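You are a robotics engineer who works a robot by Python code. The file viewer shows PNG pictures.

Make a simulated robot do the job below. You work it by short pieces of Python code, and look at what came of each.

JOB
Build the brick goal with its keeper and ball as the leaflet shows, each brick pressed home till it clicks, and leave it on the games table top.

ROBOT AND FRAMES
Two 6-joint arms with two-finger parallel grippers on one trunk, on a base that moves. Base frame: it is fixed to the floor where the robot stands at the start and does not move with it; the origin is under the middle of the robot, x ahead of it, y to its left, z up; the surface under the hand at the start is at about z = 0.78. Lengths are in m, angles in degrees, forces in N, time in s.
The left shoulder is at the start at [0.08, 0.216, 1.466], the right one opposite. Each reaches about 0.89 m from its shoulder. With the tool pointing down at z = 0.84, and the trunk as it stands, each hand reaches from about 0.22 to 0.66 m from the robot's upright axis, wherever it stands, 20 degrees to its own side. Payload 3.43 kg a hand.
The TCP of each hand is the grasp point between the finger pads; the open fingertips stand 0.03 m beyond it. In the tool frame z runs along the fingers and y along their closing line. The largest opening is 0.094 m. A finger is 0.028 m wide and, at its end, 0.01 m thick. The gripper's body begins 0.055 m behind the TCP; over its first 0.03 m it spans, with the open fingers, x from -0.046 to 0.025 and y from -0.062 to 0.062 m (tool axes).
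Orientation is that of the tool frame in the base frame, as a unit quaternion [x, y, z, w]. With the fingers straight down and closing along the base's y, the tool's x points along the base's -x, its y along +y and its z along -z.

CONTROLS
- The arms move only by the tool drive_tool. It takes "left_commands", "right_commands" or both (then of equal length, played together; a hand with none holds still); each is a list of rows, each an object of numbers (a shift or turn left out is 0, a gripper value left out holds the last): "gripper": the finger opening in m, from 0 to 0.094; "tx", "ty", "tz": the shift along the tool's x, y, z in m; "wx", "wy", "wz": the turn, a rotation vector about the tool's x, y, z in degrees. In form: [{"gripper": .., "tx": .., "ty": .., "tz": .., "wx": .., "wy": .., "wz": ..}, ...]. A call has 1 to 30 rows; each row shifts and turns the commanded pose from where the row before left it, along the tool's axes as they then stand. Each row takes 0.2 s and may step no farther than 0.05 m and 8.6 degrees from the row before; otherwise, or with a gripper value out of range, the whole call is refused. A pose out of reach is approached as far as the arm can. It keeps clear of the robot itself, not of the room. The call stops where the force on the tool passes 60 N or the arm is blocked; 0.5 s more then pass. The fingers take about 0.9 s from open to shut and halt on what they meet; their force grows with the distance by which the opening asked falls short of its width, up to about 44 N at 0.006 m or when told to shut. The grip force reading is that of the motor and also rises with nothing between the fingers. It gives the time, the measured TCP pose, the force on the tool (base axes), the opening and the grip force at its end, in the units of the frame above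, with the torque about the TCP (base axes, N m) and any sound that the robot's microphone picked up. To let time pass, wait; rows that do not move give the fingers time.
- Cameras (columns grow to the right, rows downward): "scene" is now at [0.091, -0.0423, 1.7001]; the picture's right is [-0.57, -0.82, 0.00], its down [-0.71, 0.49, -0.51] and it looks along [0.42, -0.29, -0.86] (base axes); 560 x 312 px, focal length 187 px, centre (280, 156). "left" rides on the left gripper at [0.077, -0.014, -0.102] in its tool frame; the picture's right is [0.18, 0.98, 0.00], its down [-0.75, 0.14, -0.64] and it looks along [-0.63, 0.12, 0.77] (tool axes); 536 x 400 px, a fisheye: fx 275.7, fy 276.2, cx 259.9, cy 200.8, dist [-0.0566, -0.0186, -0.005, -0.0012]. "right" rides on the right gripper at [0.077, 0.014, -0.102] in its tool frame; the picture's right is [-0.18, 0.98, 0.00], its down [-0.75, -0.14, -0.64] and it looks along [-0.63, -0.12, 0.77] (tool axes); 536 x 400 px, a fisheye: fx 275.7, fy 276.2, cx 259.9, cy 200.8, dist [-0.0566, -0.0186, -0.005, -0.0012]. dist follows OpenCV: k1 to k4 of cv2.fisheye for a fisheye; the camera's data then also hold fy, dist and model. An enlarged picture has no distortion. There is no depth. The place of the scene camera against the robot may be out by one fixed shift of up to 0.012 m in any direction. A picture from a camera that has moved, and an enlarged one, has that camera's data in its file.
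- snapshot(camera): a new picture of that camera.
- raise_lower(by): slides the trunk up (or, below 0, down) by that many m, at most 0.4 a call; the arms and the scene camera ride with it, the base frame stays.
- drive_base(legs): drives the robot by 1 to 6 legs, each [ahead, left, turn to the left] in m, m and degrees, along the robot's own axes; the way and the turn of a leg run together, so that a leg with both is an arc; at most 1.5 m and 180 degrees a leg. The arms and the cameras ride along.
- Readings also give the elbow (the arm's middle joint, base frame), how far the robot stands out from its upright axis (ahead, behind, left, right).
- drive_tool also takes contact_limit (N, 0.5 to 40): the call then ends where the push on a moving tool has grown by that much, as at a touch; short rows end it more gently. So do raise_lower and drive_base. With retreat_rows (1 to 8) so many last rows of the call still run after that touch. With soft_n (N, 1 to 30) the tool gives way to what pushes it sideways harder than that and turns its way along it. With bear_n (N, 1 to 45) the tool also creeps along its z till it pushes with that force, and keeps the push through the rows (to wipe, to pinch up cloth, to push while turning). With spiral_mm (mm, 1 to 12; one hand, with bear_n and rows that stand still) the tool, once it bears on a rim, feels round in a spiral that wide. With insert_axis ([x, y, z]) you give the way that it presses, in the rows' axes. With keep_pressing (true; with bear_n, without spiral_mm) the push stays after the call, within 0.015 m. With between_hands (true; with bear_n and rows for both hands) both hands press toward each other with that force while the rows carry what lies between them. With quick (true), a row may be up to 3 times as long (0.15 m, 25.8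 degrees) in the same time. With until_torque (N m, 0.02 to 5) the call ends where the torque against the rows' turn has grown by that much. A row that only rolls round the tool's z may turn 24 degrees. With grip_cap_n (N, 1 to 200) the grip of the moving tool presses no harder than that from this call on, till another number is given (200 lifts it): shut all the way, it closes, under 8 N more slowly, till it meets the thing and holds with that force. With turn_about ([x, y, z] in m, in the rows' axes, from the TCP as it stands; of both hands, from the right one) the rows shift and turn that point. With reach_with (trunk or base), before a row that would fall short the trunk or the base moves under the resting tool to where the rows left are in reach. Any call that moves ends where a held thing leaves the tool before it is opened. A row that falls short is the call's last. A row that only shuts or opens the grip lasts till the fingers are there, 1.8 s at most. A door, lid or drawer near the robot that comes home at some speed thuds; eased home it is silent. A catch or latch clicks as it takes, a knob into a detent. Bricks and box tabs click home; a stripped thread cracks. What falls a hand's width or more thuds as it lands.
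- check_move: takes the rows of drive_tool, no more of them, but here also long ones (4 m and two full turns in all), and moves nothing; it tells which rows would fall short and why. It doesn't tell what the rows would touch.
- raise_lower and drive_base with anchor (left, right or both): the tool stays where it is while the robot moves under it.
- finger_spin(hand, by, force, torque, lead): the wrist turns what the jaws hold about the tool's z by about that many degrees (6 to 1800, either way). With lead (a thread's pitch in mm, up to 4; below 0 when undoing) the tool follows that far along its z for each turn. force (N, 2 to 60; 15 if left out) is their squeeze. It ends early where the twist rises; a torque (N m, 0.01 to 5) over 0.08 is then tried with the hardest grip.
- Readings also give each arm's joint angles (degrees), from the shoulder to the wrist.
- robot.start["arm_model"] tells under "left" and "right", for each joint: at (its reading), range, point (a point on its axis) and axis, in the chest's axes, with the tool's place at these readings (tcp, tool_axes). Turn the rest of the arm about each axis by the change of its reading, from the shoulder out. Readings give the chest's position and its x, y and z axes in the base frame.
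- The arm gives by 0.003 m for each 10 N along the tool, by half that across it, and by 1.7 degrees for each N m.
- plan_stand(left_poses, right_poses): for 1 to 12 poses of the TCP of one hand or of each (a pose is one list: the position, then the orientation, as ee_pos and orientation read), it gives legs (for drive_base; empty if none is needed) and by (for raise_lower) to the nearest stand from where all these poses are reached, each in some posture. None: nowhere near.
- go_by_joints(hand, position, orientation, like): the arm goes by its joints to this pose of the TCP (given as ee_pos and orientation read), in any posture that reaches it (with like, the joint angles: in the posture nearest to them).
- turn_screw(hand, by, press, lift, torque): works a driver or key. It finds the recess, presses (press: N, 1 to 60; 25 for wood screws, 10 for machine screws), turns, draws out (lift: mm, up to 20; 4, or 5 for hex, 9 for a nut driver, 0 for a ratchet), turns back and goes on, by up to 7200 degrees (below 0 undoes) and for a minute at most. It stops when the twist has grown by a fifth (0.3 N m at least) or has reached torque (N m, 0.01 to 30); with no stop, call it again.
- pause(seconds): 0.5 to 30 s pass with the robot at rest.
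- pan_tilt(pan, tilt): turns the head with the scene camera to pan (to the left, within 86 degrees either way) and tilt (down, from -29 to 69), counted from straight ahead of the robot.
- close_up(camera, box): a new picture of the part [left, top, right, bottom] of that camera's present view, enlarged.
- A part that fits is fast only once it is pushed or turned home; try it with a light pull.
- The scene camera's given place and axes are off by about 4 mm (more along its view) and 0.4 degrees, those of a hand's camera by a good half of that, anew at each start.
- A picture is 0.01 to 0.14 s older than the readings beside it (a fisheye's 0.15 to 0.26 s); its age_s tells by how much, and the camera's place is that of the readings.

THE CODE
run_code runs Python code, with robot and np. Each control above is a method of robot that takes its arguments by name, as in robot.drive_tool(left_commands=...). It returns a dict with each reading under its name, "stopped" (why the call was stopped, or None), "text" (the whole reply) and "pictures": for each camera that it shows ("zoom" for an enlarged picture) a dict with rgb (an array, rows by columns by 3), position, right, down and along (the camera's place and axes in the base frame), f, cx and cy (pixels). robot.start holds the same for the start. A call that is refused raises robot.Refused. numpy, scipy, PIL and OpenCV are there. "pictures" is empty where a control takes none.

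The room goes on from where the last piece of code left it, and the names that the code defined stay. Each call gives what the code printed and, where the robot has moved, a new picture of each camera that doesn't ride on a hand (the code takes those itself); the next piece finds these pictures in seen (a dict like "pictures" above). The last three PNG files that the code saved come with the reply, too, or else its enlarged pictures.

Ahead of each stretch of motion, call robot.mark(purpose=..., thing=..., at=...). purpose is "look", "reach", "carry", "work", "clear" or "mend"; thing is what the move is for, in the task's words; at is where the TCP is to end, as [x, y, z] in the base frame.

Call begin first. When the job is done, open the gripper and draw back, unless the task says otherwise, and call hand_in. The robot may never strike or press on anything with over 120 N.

Request:
begin()

```text
The code runs in /workdir/runs/start0.
time: 0.0
left_ee_pos: [0.4973, -0.0023, 0.9904]
left_orientation: [0.0, 1.0, -0.001, 0.0]
left_contact_force: [0.2, -0.3, -0.6]
left_torque: [0.02, -0.01, 0.01]
left_finger_gap: 0.0942
left_gripper_force: 0.2
left_joint angles: [-27.5, 19.6, 0.0, 87.6, 0.0, -107.2, 27.5]
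left_elbow: [0.2206, 0.1402, 1.1369]
right_ee_pos: [0.2972, -0.3514, 0.9896]
right_orientation: [0.0, 1.0, 0.001, 0.001]
right_contact_force: [-0.6, 0.3, -0.3]
right_torque: [0.03, 0.02, -0.01]
right_finger_gap: 0.0941
right_gripper_force: 0.0
right_joint angles: [32.0, -13.8, 0.0, 126.9, 0.1, -113.0, -31.9]
right_elbow: [0.0368, -0.1862, 1.1008]
trunk travel left (down, up): [-0.797, 0.043]
robot x, y, heading: [0.0014, 0.0007, 0.2]
stands out: [0.549, 0.332, 0.31, 0.413]
chest position: [0.0008, -0.0006, 1.4662]
chest axes: [[1.0, 0.0, -0.0002], [0.0, 1.0, 0.0001], [0.0002, -0.0001, 1.0]]
head pan, tilt: [-34.8, 59.5]
at 0 s; pictures: scene
```

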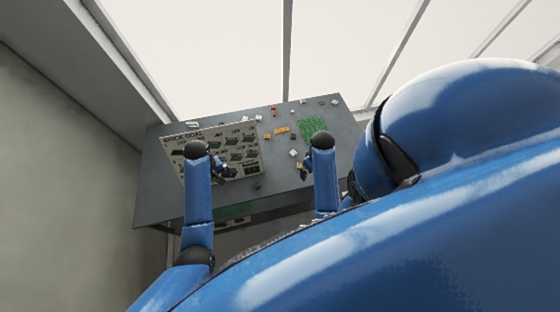

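```python
import numpy as np, cv2
from PIL import Image
print(robot.start.keys())
print(robot.start['text'] if 'text' in robot.start else '')
print(robot.start['arm_model'])
def save(p,name):
    Image.fromarray(p['rgb']).save(name)
r=robot.close_up(camera='scene',box=[150,90,360,210]); print(r['text']); save(r['pictures']['zoom'],'a.png')
for k,v in r['pictures']['zoom'].items():
    if k!='rgb': print(k,v)
r=robot.snapshot(camera='left'); save(r['pictures']['left'],'l.png'); print({k:v for k,v in r['pictures']['left'].items() if k!='rgb'})
r=robot.snapshot(camera='right'); save(r['pictures']['right'],'r.png')
```

```text
dict_keys(['stopped', 'text', 'time', 'left_ee_pos', 'left_orientation', 'left_contact_force', 'left_torque', 'left_finger_gap', 'left_gripper_force', 'left_joint angles', 'left_elbow', 'right_ee_pos', 'right_orientation', 'right_contact_force', 'right_torque', 'right_finger_gap', 'right_gripper_force', 'right_joint angles', 'right_elbow', 'trunk travel left (down, up)', 'robot x, y, heading', 'stands out', 'chest position', 'chest axes', 'head pan, tilt', 'pictures', 'arm_model'])
time: 0.0
left_ee_pos: [0.4973, -0.0023, 0.9904]
left_orientation: [0.0, 1.0, -0.001, 0.0]
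left_contact_force: [0.2, -0.3, -0.6]
left_torque: [0.02, -0.01, 0.01]
left_finger_gap: 0.0942
left_gripper_force: 0.2
left_joint angles: [-27.5, 19.6, 0.0, 87.6, 0.0, -107.2, 27.5]
left_elbow: [0.2206, 0.1402, 1.1369]
right_ee_pos: [0.2972, -0.3514, 0.9896]
right_orientation: [0.0, 1.0, 0.001, 0.001]
right_contact_force: [-0.6, 0.3, -0.3]
right_torque: [0.03, 0.02, -0.01]
right_finger_gap: 0.0941
right_gripper_force: 0.0
right_joint angles: [32.0, -13.8, 0.0, 126.9, 0.1, -113.0, -31.9]
right_elbow: [0.0368, -0.1862, 1.1008]
trunk travel left (down, up): [-0.797, 0.043]
robot x, y, heading: [0.0014, 0.0007, 0.2]
stands out: [0.549, 0.332, 0.31, 0.413]
chest position: [0.0008, -0.0006, 1.4662]
chest axes: [[1.0, 0.0, -0.0002], [0.0, 1.0, 0.0001], [0.0002, -0.0001, 1.0]]
head pan, tilt: [-34.8, 59.5]
{'left': {'at': [-27.46, 19.6, 0.0, 87.6, 0.0, -107.19, 27.46], 'range': [[-107.0, 107.0], [-66.0, 124.0], [0.0, 0.0], [2.0, 147.0], [-164.0, 164.0], [-115.0, 115.0], [-172.0, 172.0]], 'point': [[0.0797, 0.2157, 0.1021], [0.0798, 0.2157, 0.0002], [0.1121, 0.1989, -0.1022], [0.2186, 0.1436, -0.3288], [0.3145, 0.0937, -0.3341], [0.4975, -0.0014, -0.2702], [0.4975, -0.0014, -0.3402]], 'axis': [[-0.0002, 0.0001, 1.0], [-0.4611, -0.8873, 0.0], [0.0, 0.0, 0.0], [-0.4611, -0.8873, 0.0], [-0.8476, 0.4405, -0.2958], [-0.4611, -0.8873, 0.0], [-0.0002, 0.0001, 1.0]], 'slides': [False, False, False, False, False, False, False], 'tcp': [0.4976, -0.0014, -0.4752], 'tool_axes': [[-1.0, 0.0, -0.0002], [0.0, 1.0, -0.0001], [0.0002, -0.0001, -1.0]]}, 'right': {'at': [32.0, -13.81, 0.0, 126.88, 0.06, -113.0, -31.86], 'range': [[-107.0, 107.0], [-66.0, 124.0], [0.0, 0.0], [2.0, 147.0], [-164.0, 164.0], [-115.0, 115.0], [-172.0, 172.0]], 'point': [[0.0797, -0.2155, 0.1021], [0.0798, -0.2155, 0.0002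], [0.0578, -0.2018, -0.1054], [0.0369, -0.1888, -0.3606], [0.1285, -0.246, -0.3548], [0.297, -0.3513, -0.2701], [0.2971, -0.3513, -0.3401]], 'axis': [[0.0002, -0.0001, -1.0], [-0.5299, -0.8481, 0.0], [0.0, 0.0, 0.0], [-0.5299, -0.8481, 0.0], [0.7801, -0.4875, 0.3921], [-0.5296, -0.8483, -0.001], [0.0018, 0.0, -1.0]], 'slides': [False, False, False, False, False, False, False], 'tcp': [0.2974, -0.3513, -0.4751], 'tool_axes': [[-1.0, 0.0021, -0.0018], [0.0021, 1.0, 0.0], [0.0018, 0.0, -1.0]]}}
2.60 times; it has an f, cx and cy of its own
position [ 0.091  -0.0423  1.7001]
right [-0.5711 -0.8209  0.    ]
down [-0.7075  0.4921 -0.5072]
along [ 0.4163 -0.2897 -0.8618]
f 486.7
cx 345.0
cy 171.6
age_s 0.033
{'position': array([ 0.4199, -0.0153,  1.0909]), 'right': array([-0.1822,  0.9833, -0.    ]), 'down': array([0.7541, 0.1397, 0.6418]), 'along': array([ 0.631 ,  0.1168, -0.7669]), 'f': 275.7, 'cx': 259.9, 'cy': 200.8, 'fy': 276.2, 'dist': array([-0.0566, -0.0186, -0.005 , -0.0012]), 'model': 'fisheye', 'age_s': 0.207}
at 0 s; pictures: a.png, l.png, r.png
```

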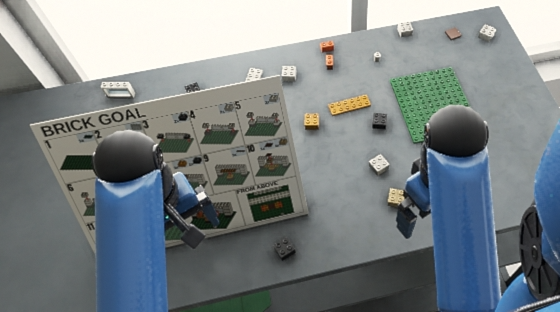

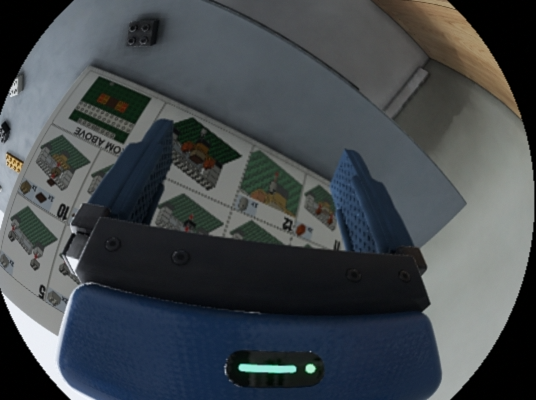

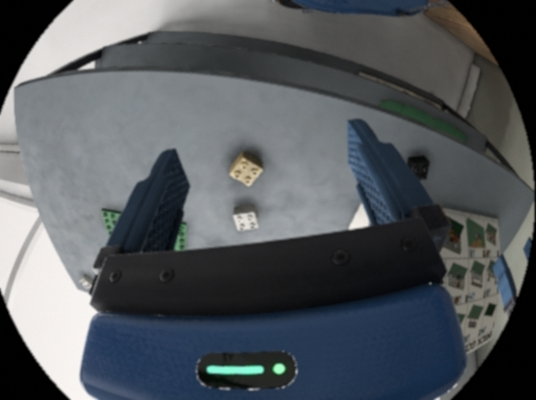

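```python
def zoom(cam,box,name,scale=2):
    r=robot.close_up(camera=cam,box=box); p=r['pictures']['zoom']
    im=Image.fromarray(p['rgb']); 
    if scale!=1: im=im.resize((int(im.width*scale),int(im.height*scale)),Image.LANCZOS)
    im.save(name); print(name,r['text'][:100],p['rgb'].shape,p['f'],p['cx'],p['cy'])
    return p
z1=zoom('scene',[180,120,273,172],'a.png')
z2=zoom('scene',[255,92,348,144],'b.png')
z3=zoom('scene',[245,140,338,192],'c.png')
```

```text
a.png 6.00 times; it has an f, cx and cy of its own (312, 560, 3) 1123.1 601.0 216.0
b.png 6.00 times; it has an f, cx and cy of its own (312, 560, 3) 1123.1 151.0 384.0
c.png 6.00 times; it has an f, cx and cy of its own (312, 560, 3) 1123.1 211.0 96.0
at 0 s; pictures: a.png, b.png, c.png
```

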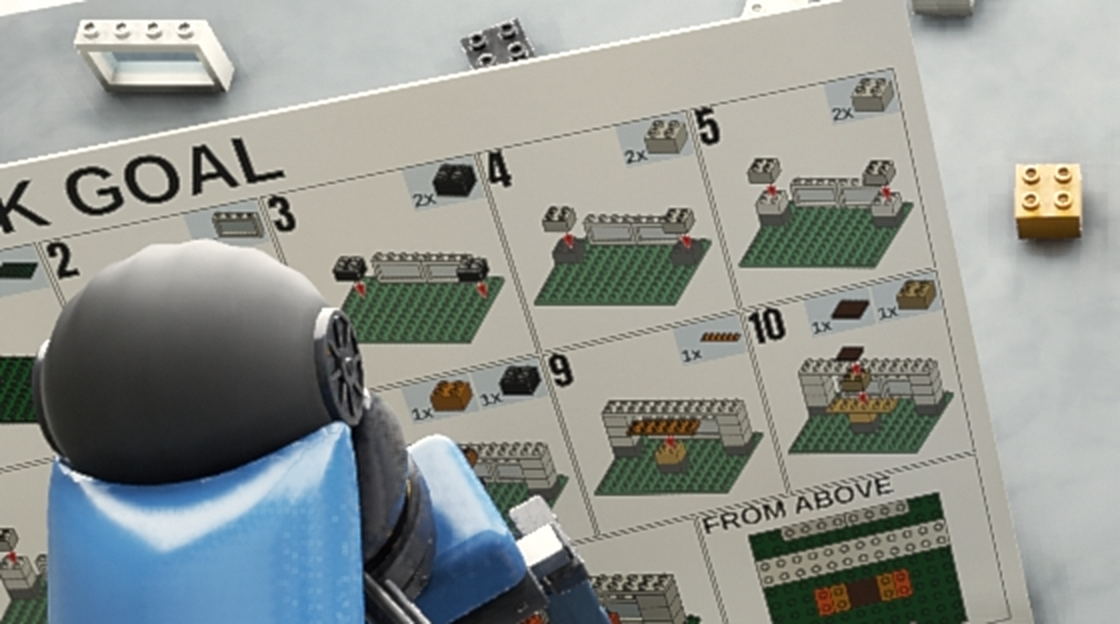

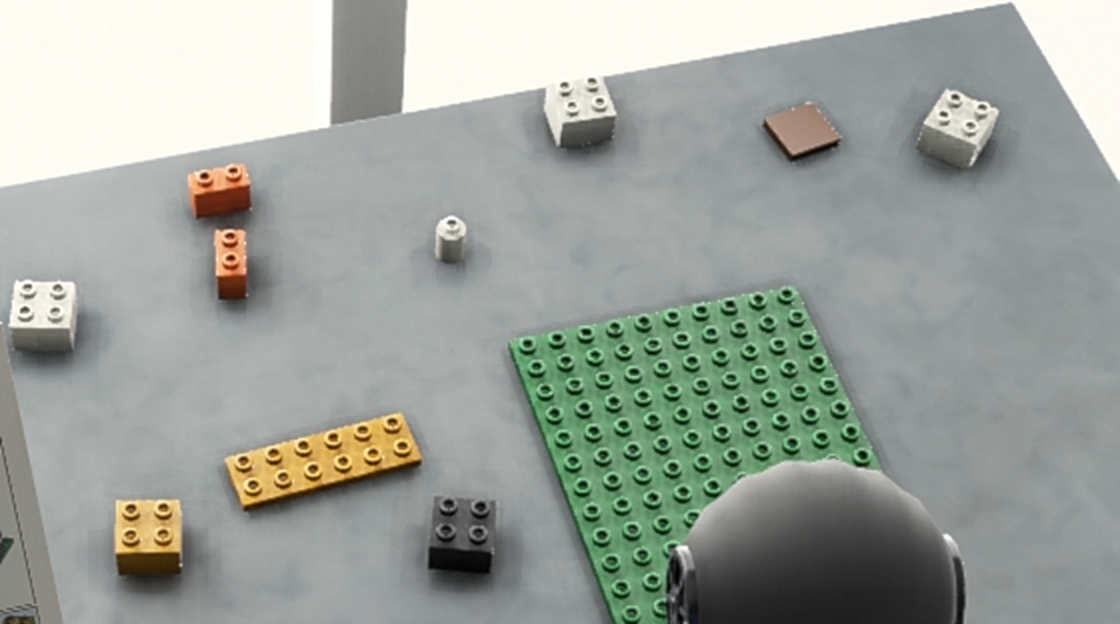

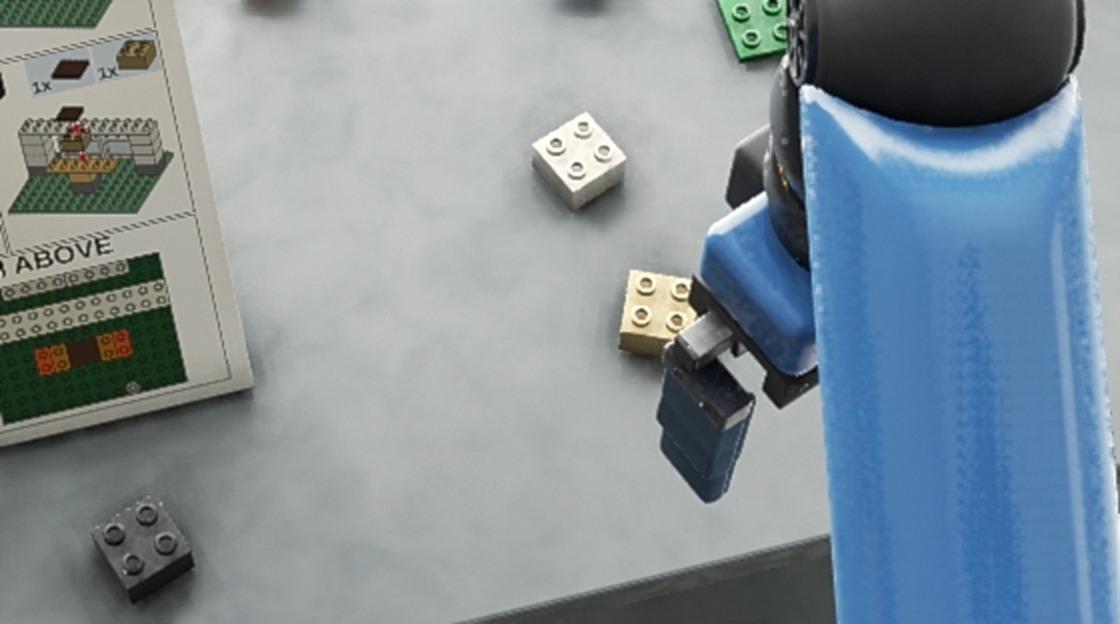

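```python
def zoomr(cam,box,name,scale=2,rot=180):
    r=robot.close_up(camera=cam,box=box); p=r['pictures']['zoom']
    im=Image.fromarray(p['rgb']); 
    if scale!=1: im=im.resize((int(im.width*scale),int(im.height*scale)),Image.LANCZOS)
    if rot: im=im.rotate(rot,expand=True)
    im.save(name); print(name,r['text'][:100],p['rgb'].shape,p['f'],p['cx'],p['cy'])
    return p
zoomr('left',[50,60,170,150],'a.png')
zoomr('left',[160,105,280,195],'b.png')
zoomr('left',[230,145,350,235],'c.png');
```

```text
a.png 2.07 times; it has an f, cx and cy of its own (536, 536, 3) 570.7 732.9 569.0
b.png 4.04 times; it has an f, cx and cy of its own (536, 536, 3) 1114.5 450.3 495.1
c.png 4.24 times; it has an f, cx and cy of its own (536, 536, 3) 1169.5 129.5 317.3
at 0 s; pictures: a.png, b.png, c.png
```

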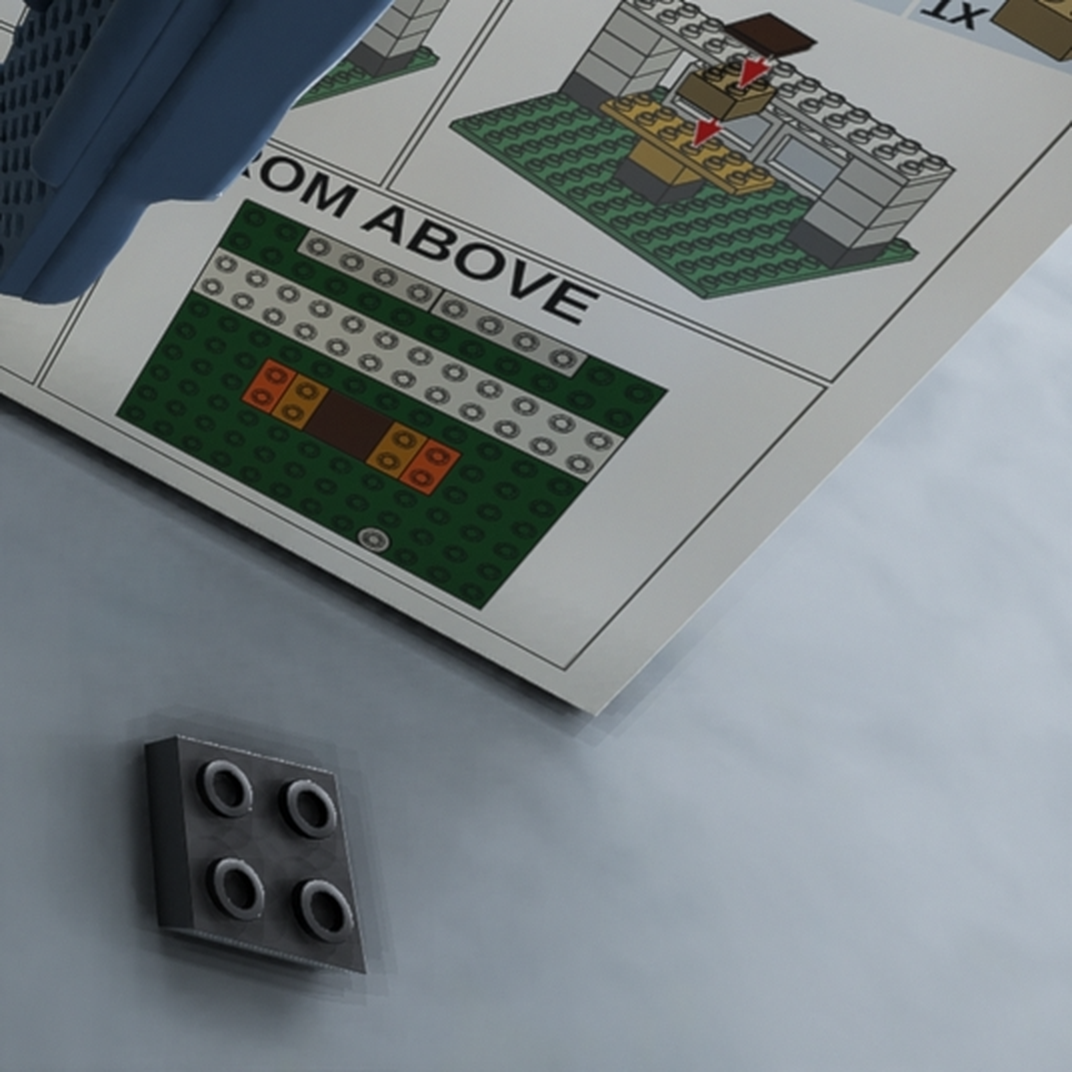

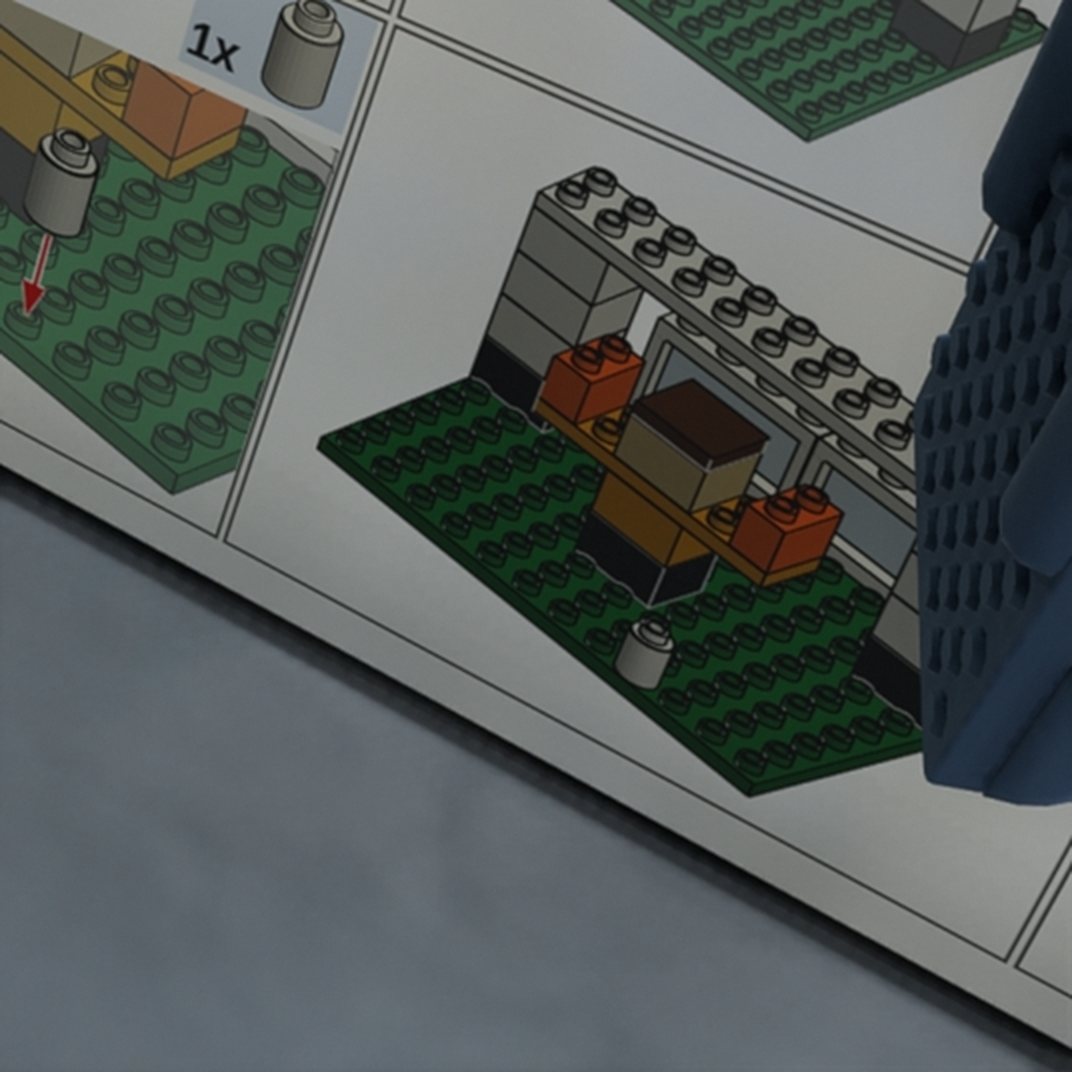

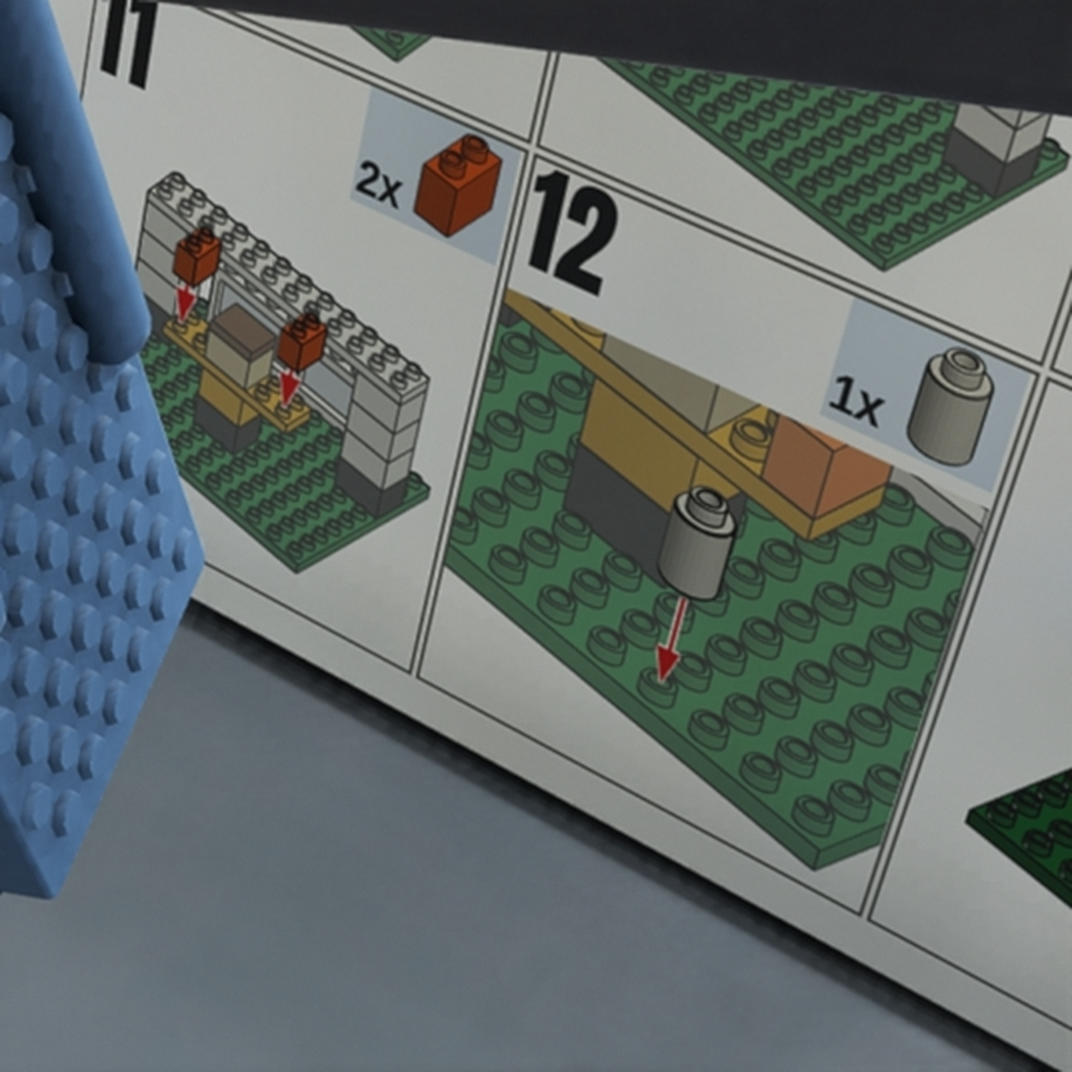

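```python
zoomr('left',[72,72,152,132],'a.png')
zoomr('left',[150,180,270,270],'b.png')
zoomr('left',[0,130,120,330],'c.png');
```

```text
a.png 3.47 times; it has an f, cx and cy of its own (536, 536, 3) 955.7 945.7 721.9
b.png 4.08 times; it has an f, cx and cy of its own (536, 536, 3) 1125.5 493.3 158.1
c.png 0.73 times; it has an f, cx and cy of its own (536, 536, 3) 202.3 433.8 101.9
at 0 s; pictures: a.png, b.png, c.png
```

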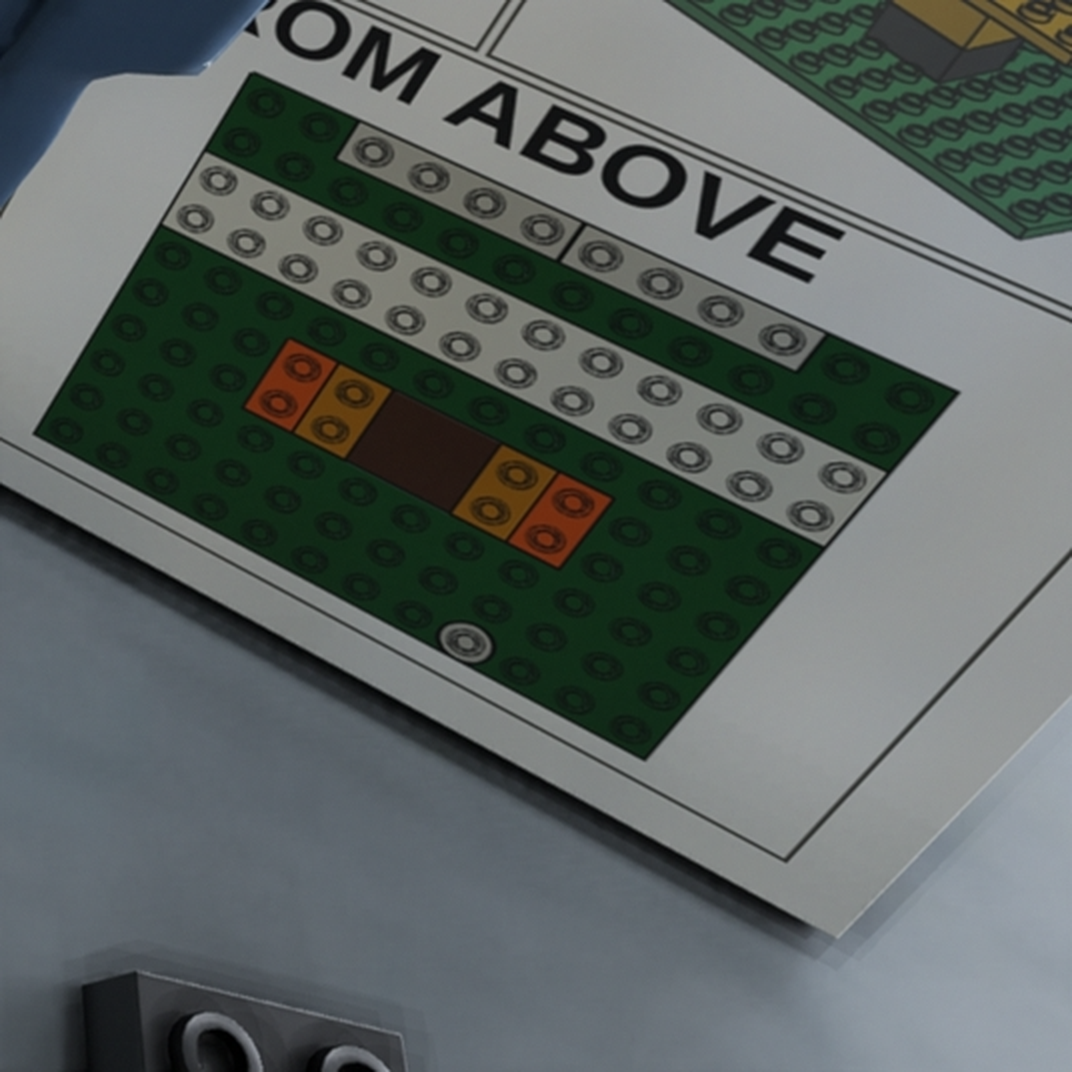

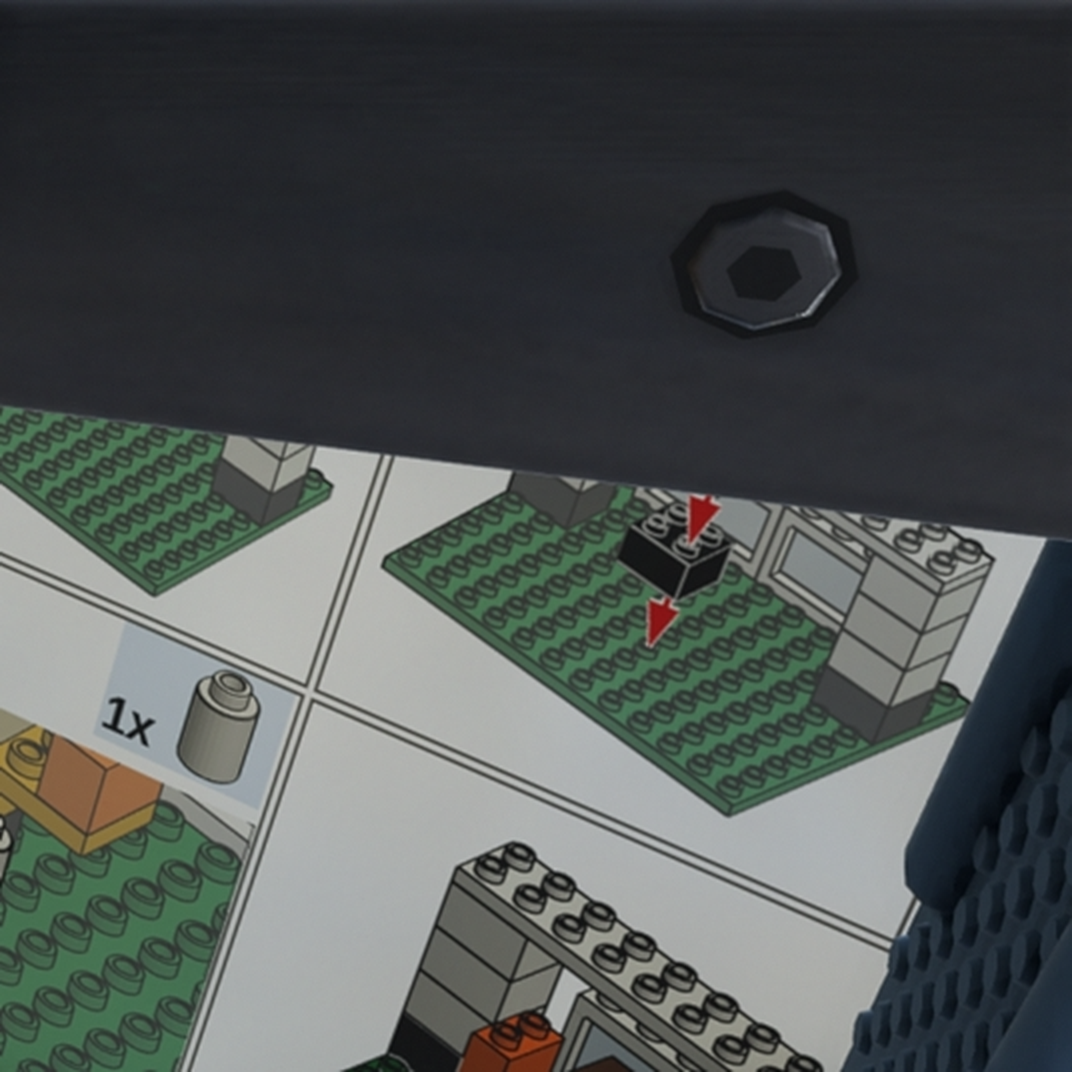

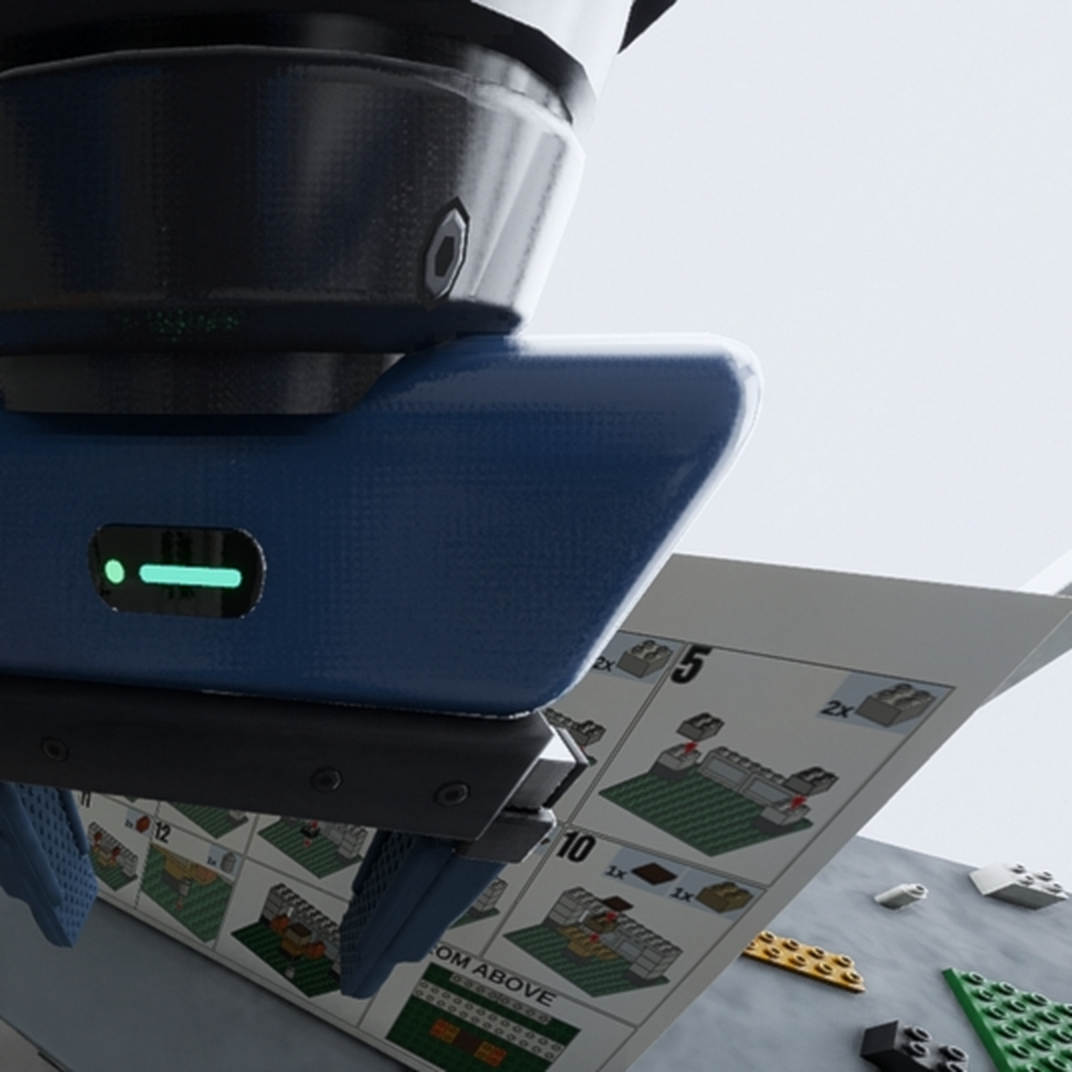

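```python
z4=zoom('scene',[140,105,233,157],'a.png')
z5=zoom('scene',[135,150,228,202],'b.png')
z6=zoom('scene',[100,80,400,250],'c.png')
```

```text
a.png 6.00 times; it has an f, cx and cy of its own (312, 560, 3) 1123.1 841.0 306.0
b.png 6.00 times; it has an f, cx and cy of its own (312, 560, 3) 1123.1 871.0 36.0
c.png 1.83 times; it has an f, cx and cy of its own (312, 560, 3) 343.5 335.1 139.5
at 0 s; pictures: a.png, b.png, c.png
```

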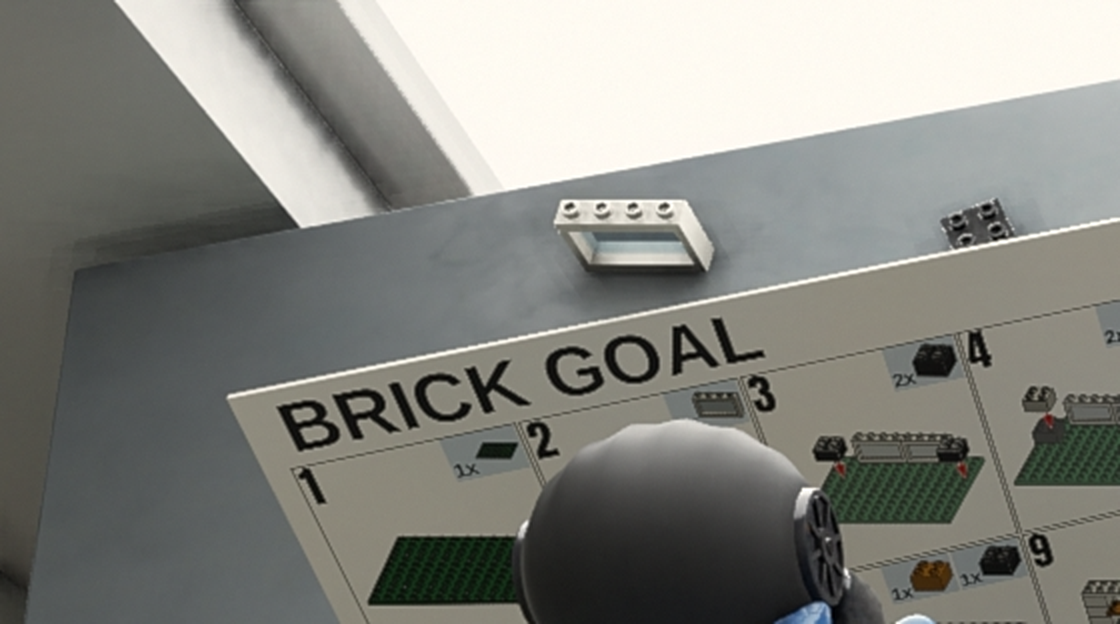

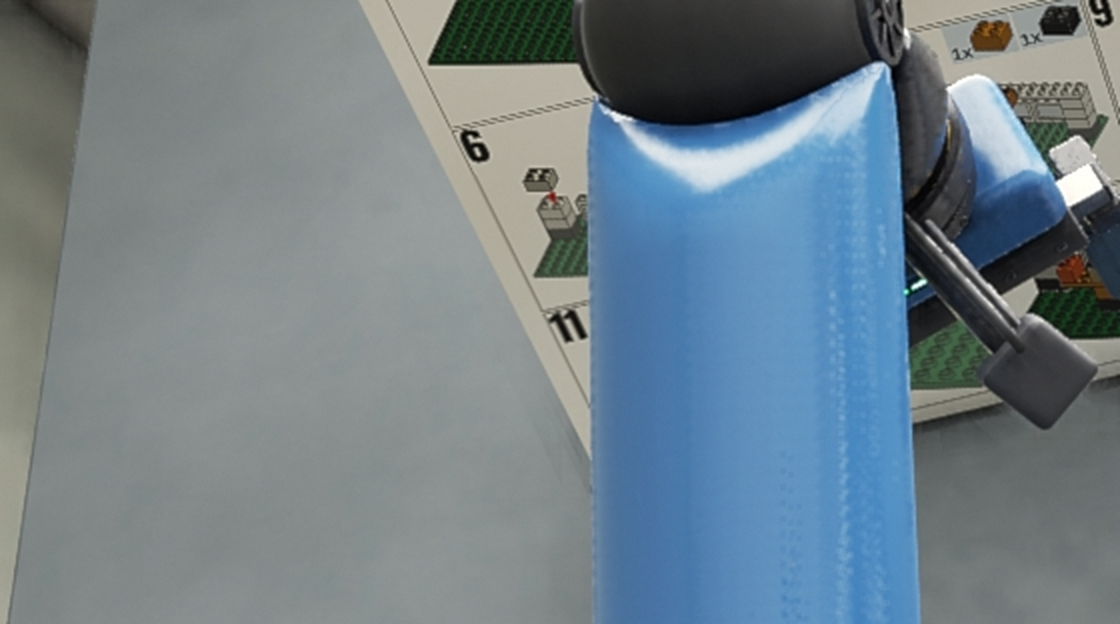

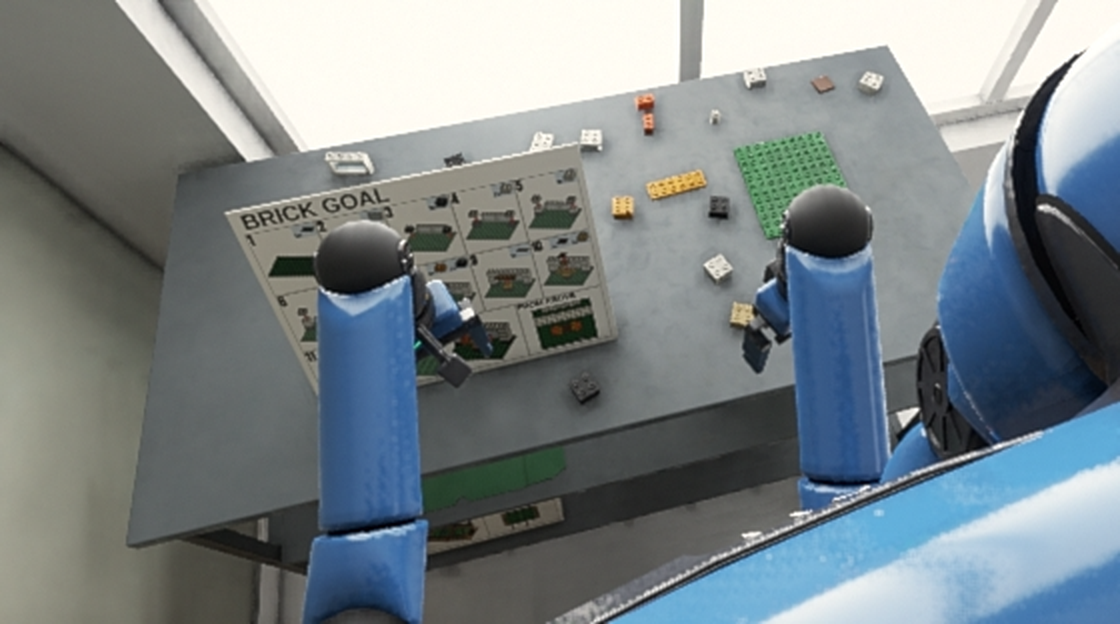

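```python
def ray(p,u,v):
    if p.get('model')=='fisheye':
        K=np.array([[p['f'],0,p['cx']],[0,p['fy'],p['cy']],[0,0,1.]])
        x,y=cv2.fisheye.undistortPoints(np.array([[[u,v]]],float),K,np.array(p['dist'],float))[0,0]
    else:
        x=(u-p['cx'])/p['f']; y=(v-p['cy'])/p.get('fy',p['f'])
    d=np.array(p['right'])*x+np.array(p['down'])*y+np.array(p['along'])
    return np.array(p['position']),d/np.linalg.norm(d)
def hit(p,u,v,z):
    o,d=ray(p,u,v); return o+d*(z-o[2])/d[2]
def proj(p,X):
    X=np.atleast_2d(X)-np.array(p['position'])
    c=np.stack([X@p['right'],X@p['down'],X@p['along']],1)
    if p.get('model')=='fisheye':
        r=np.hypot(c[:,0],c[:,1]); th=np.arctan2(r,c[:,2]); k=p['dist']
        td=th*(1+k[0]*th**2+k[1]*th**4+k[2]*th**6+k[3]*th**8)
        return np.stack([p['f']*td*c[:,0]/r+p['cx'],p['fy']*td*c[:,1]/r+p['cy']],1)
    return np.stack([p['f']*c[:,0]/c[:,2]+p['cx'],p['f']*c[:,1]/c[:,2]+p['cy']],1)
np.set_printoptions(precision=4,suppress=True,linewidth=150)
Z=0.78
for n,(u,v) in dict(tFL=(180,172),tFR=(886,46),tNL=(127,545),tNR=(915,356),lfBL=(318,392),lfBR=(617,340)).items():
    print(n,hit(z6,u/2,v/2,Z))
for n,(u,v,h) in dict(p00=(527,344,.01),p09=(787,294,.01),p10=(631,613,.01),or1=(219,175,.024),or2=(230,249,.024),ball=(451,223,.024),w1=(582,96,.024),tile=(802,127,.006),w2=(962,112,.024),w3=(42,301,.024),yel=(146,522,.024),blk=(462,520,.024),pl6a=(243,461,.01),pl6b=(392,423,.01)).items():
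    print(n,hit(z2,u/2,v/2,Z+h))
for n,(u,v,h) in dict(w4=(580,149,.024),tan=(662,302,.024),blk2=(140,540,.024),p11=(751,38,.01),lfBR=(253,388,0)).items():
    print(n,hit(z3,u/2,v/2,Z+h))
for n,(u,v,h) in dict(wina=(570,208,.043),winb=(664,208,.043),blk3=(977,225,.024)).items():
    print(n,hit(z4,u/2,v/2,Z+h))
for h in (0.05,0.1,0.15,0.2):
    print(h,hit(z6,225/2,212/2,Z+h),hit(z6,578/2,144/2,Z+h))
```

```text
tFL [1.1888 0.2156 0.78  ]
tFR [ 0.7271 -0.9953  0.78  ]
tNL [0.6074 0.4359 0.78  ]
tNR [ 0.2247 -0.5702  0.78  ]
lfBL [0.668  0.1642 0.78  ]
lfBR [ 0.4945 -0.2274  0.78  ]
p00 [ 0.6763 -0.5945  0.79  ]
p09 [ 0.6243 -0.7306  0.79  ]
p10 [ 0.5109 -0.5309  0.79  ]
or1 [ 0.8594 -0.5215  0.804 ]
or2 [ 0.8108 -0.4961  0.804 ]
ball [ 0.7583 -0.6046  0.804 ]
w1 [ 0.7937 -0.7228  0.804 ]
tile [ 0.717  -0.8236  0.786 ]
w2 [ 0.6625 -0.8894  0.804 ]
w3 [ 0.8368 -0.3942  0.804 ]
yel [ 0.6839 -0.3608  0.804 ]
blk [ 0.5956 -0.4899  0.804 ]
pl6a [ 0.6974 -0.4275  0.79  ]
pl6b [ 0.6739 -0.5046  0.79  ]
w4 [ 0.5008 -0.4176  0.804 ]
tan [ 0.4151 -0.3994  0.804 ]
blk2 [ 0.4516 -0.1475  0.804 ]
p11 [ 0.5104 -0.5305  0.79  ]
lfBR [ 0.4947 -0.2302  0.78  ]
wina [ 1.0315 -0.0102  0.823 ]
winb [ 1.0043 -0.0493  0.823 ]
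blk3 [ 0.9212 -0.1775  0.804 ]
0.05 [1.0072 0.1658 0.83  ] [ 0.8125 -0.3577  0.83  ]
0.1 [0.9546 0.1538 0.88  ] [ 0.771  -0.3395  0.88  ]
0.15 [0.9019 0.1419 0.93  ] [ 0.7296 -0.3214  0.93  ]
0.2 [0.8493 0.1299 0.98  ] [ 0.6881 -0.3033  0.98  ]
at 0 s; pictures: none, as the robot has not moved
```

```python
th=np.radians(-20.9); U=np.array([np.cos(th),np.sin(th),0]); V=np.array([-np.sin(th),np.cos(th),0])
def uv(P): P=np.array(P); return np.array([P@U,P@V,P[2]])
for n,(u,v) in dict(a=(262,540),b=(265,600),c=(945,150),d=(1010,135),e=(905,420),f=(160,270),g=(0,140)).items():
    print(n,uv(hit(z6,u/2,v/2,0)))
s0=zoom('scene',[0,0,560,312],'a.png')
zoomr('right',[100,0,500,200],'b.png')
zoomr('left',[250,0,530,300],'c.png');
```

```text
a [0.6119 0.8529 0.    ]
b [0.4766 0.8396 0.    ]
c [ 1.3267 -1.2253  0.    ]
d [ 1.3345 -1.46    0.    ]
e [ 0.5196 -0.731   0.    ]
f [1.4559 1.1778 0.    ]
g [2.1073 1.746  0.    ]
a.png 1.00 times; it has an f, cx and cy of its own (312, 560, 3) 187.2 280.0 156.0
b.png 0.62 times; it has an f, cx and cy of its own (536, 536, 3) 170.0 171.2 364.5
c.png 0.45 times; it has an f, cx and cy of its own (536, 536, 3) 125.0 267.8 267.8
at 0 s; pictures: a.png, b.png, c.png
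```

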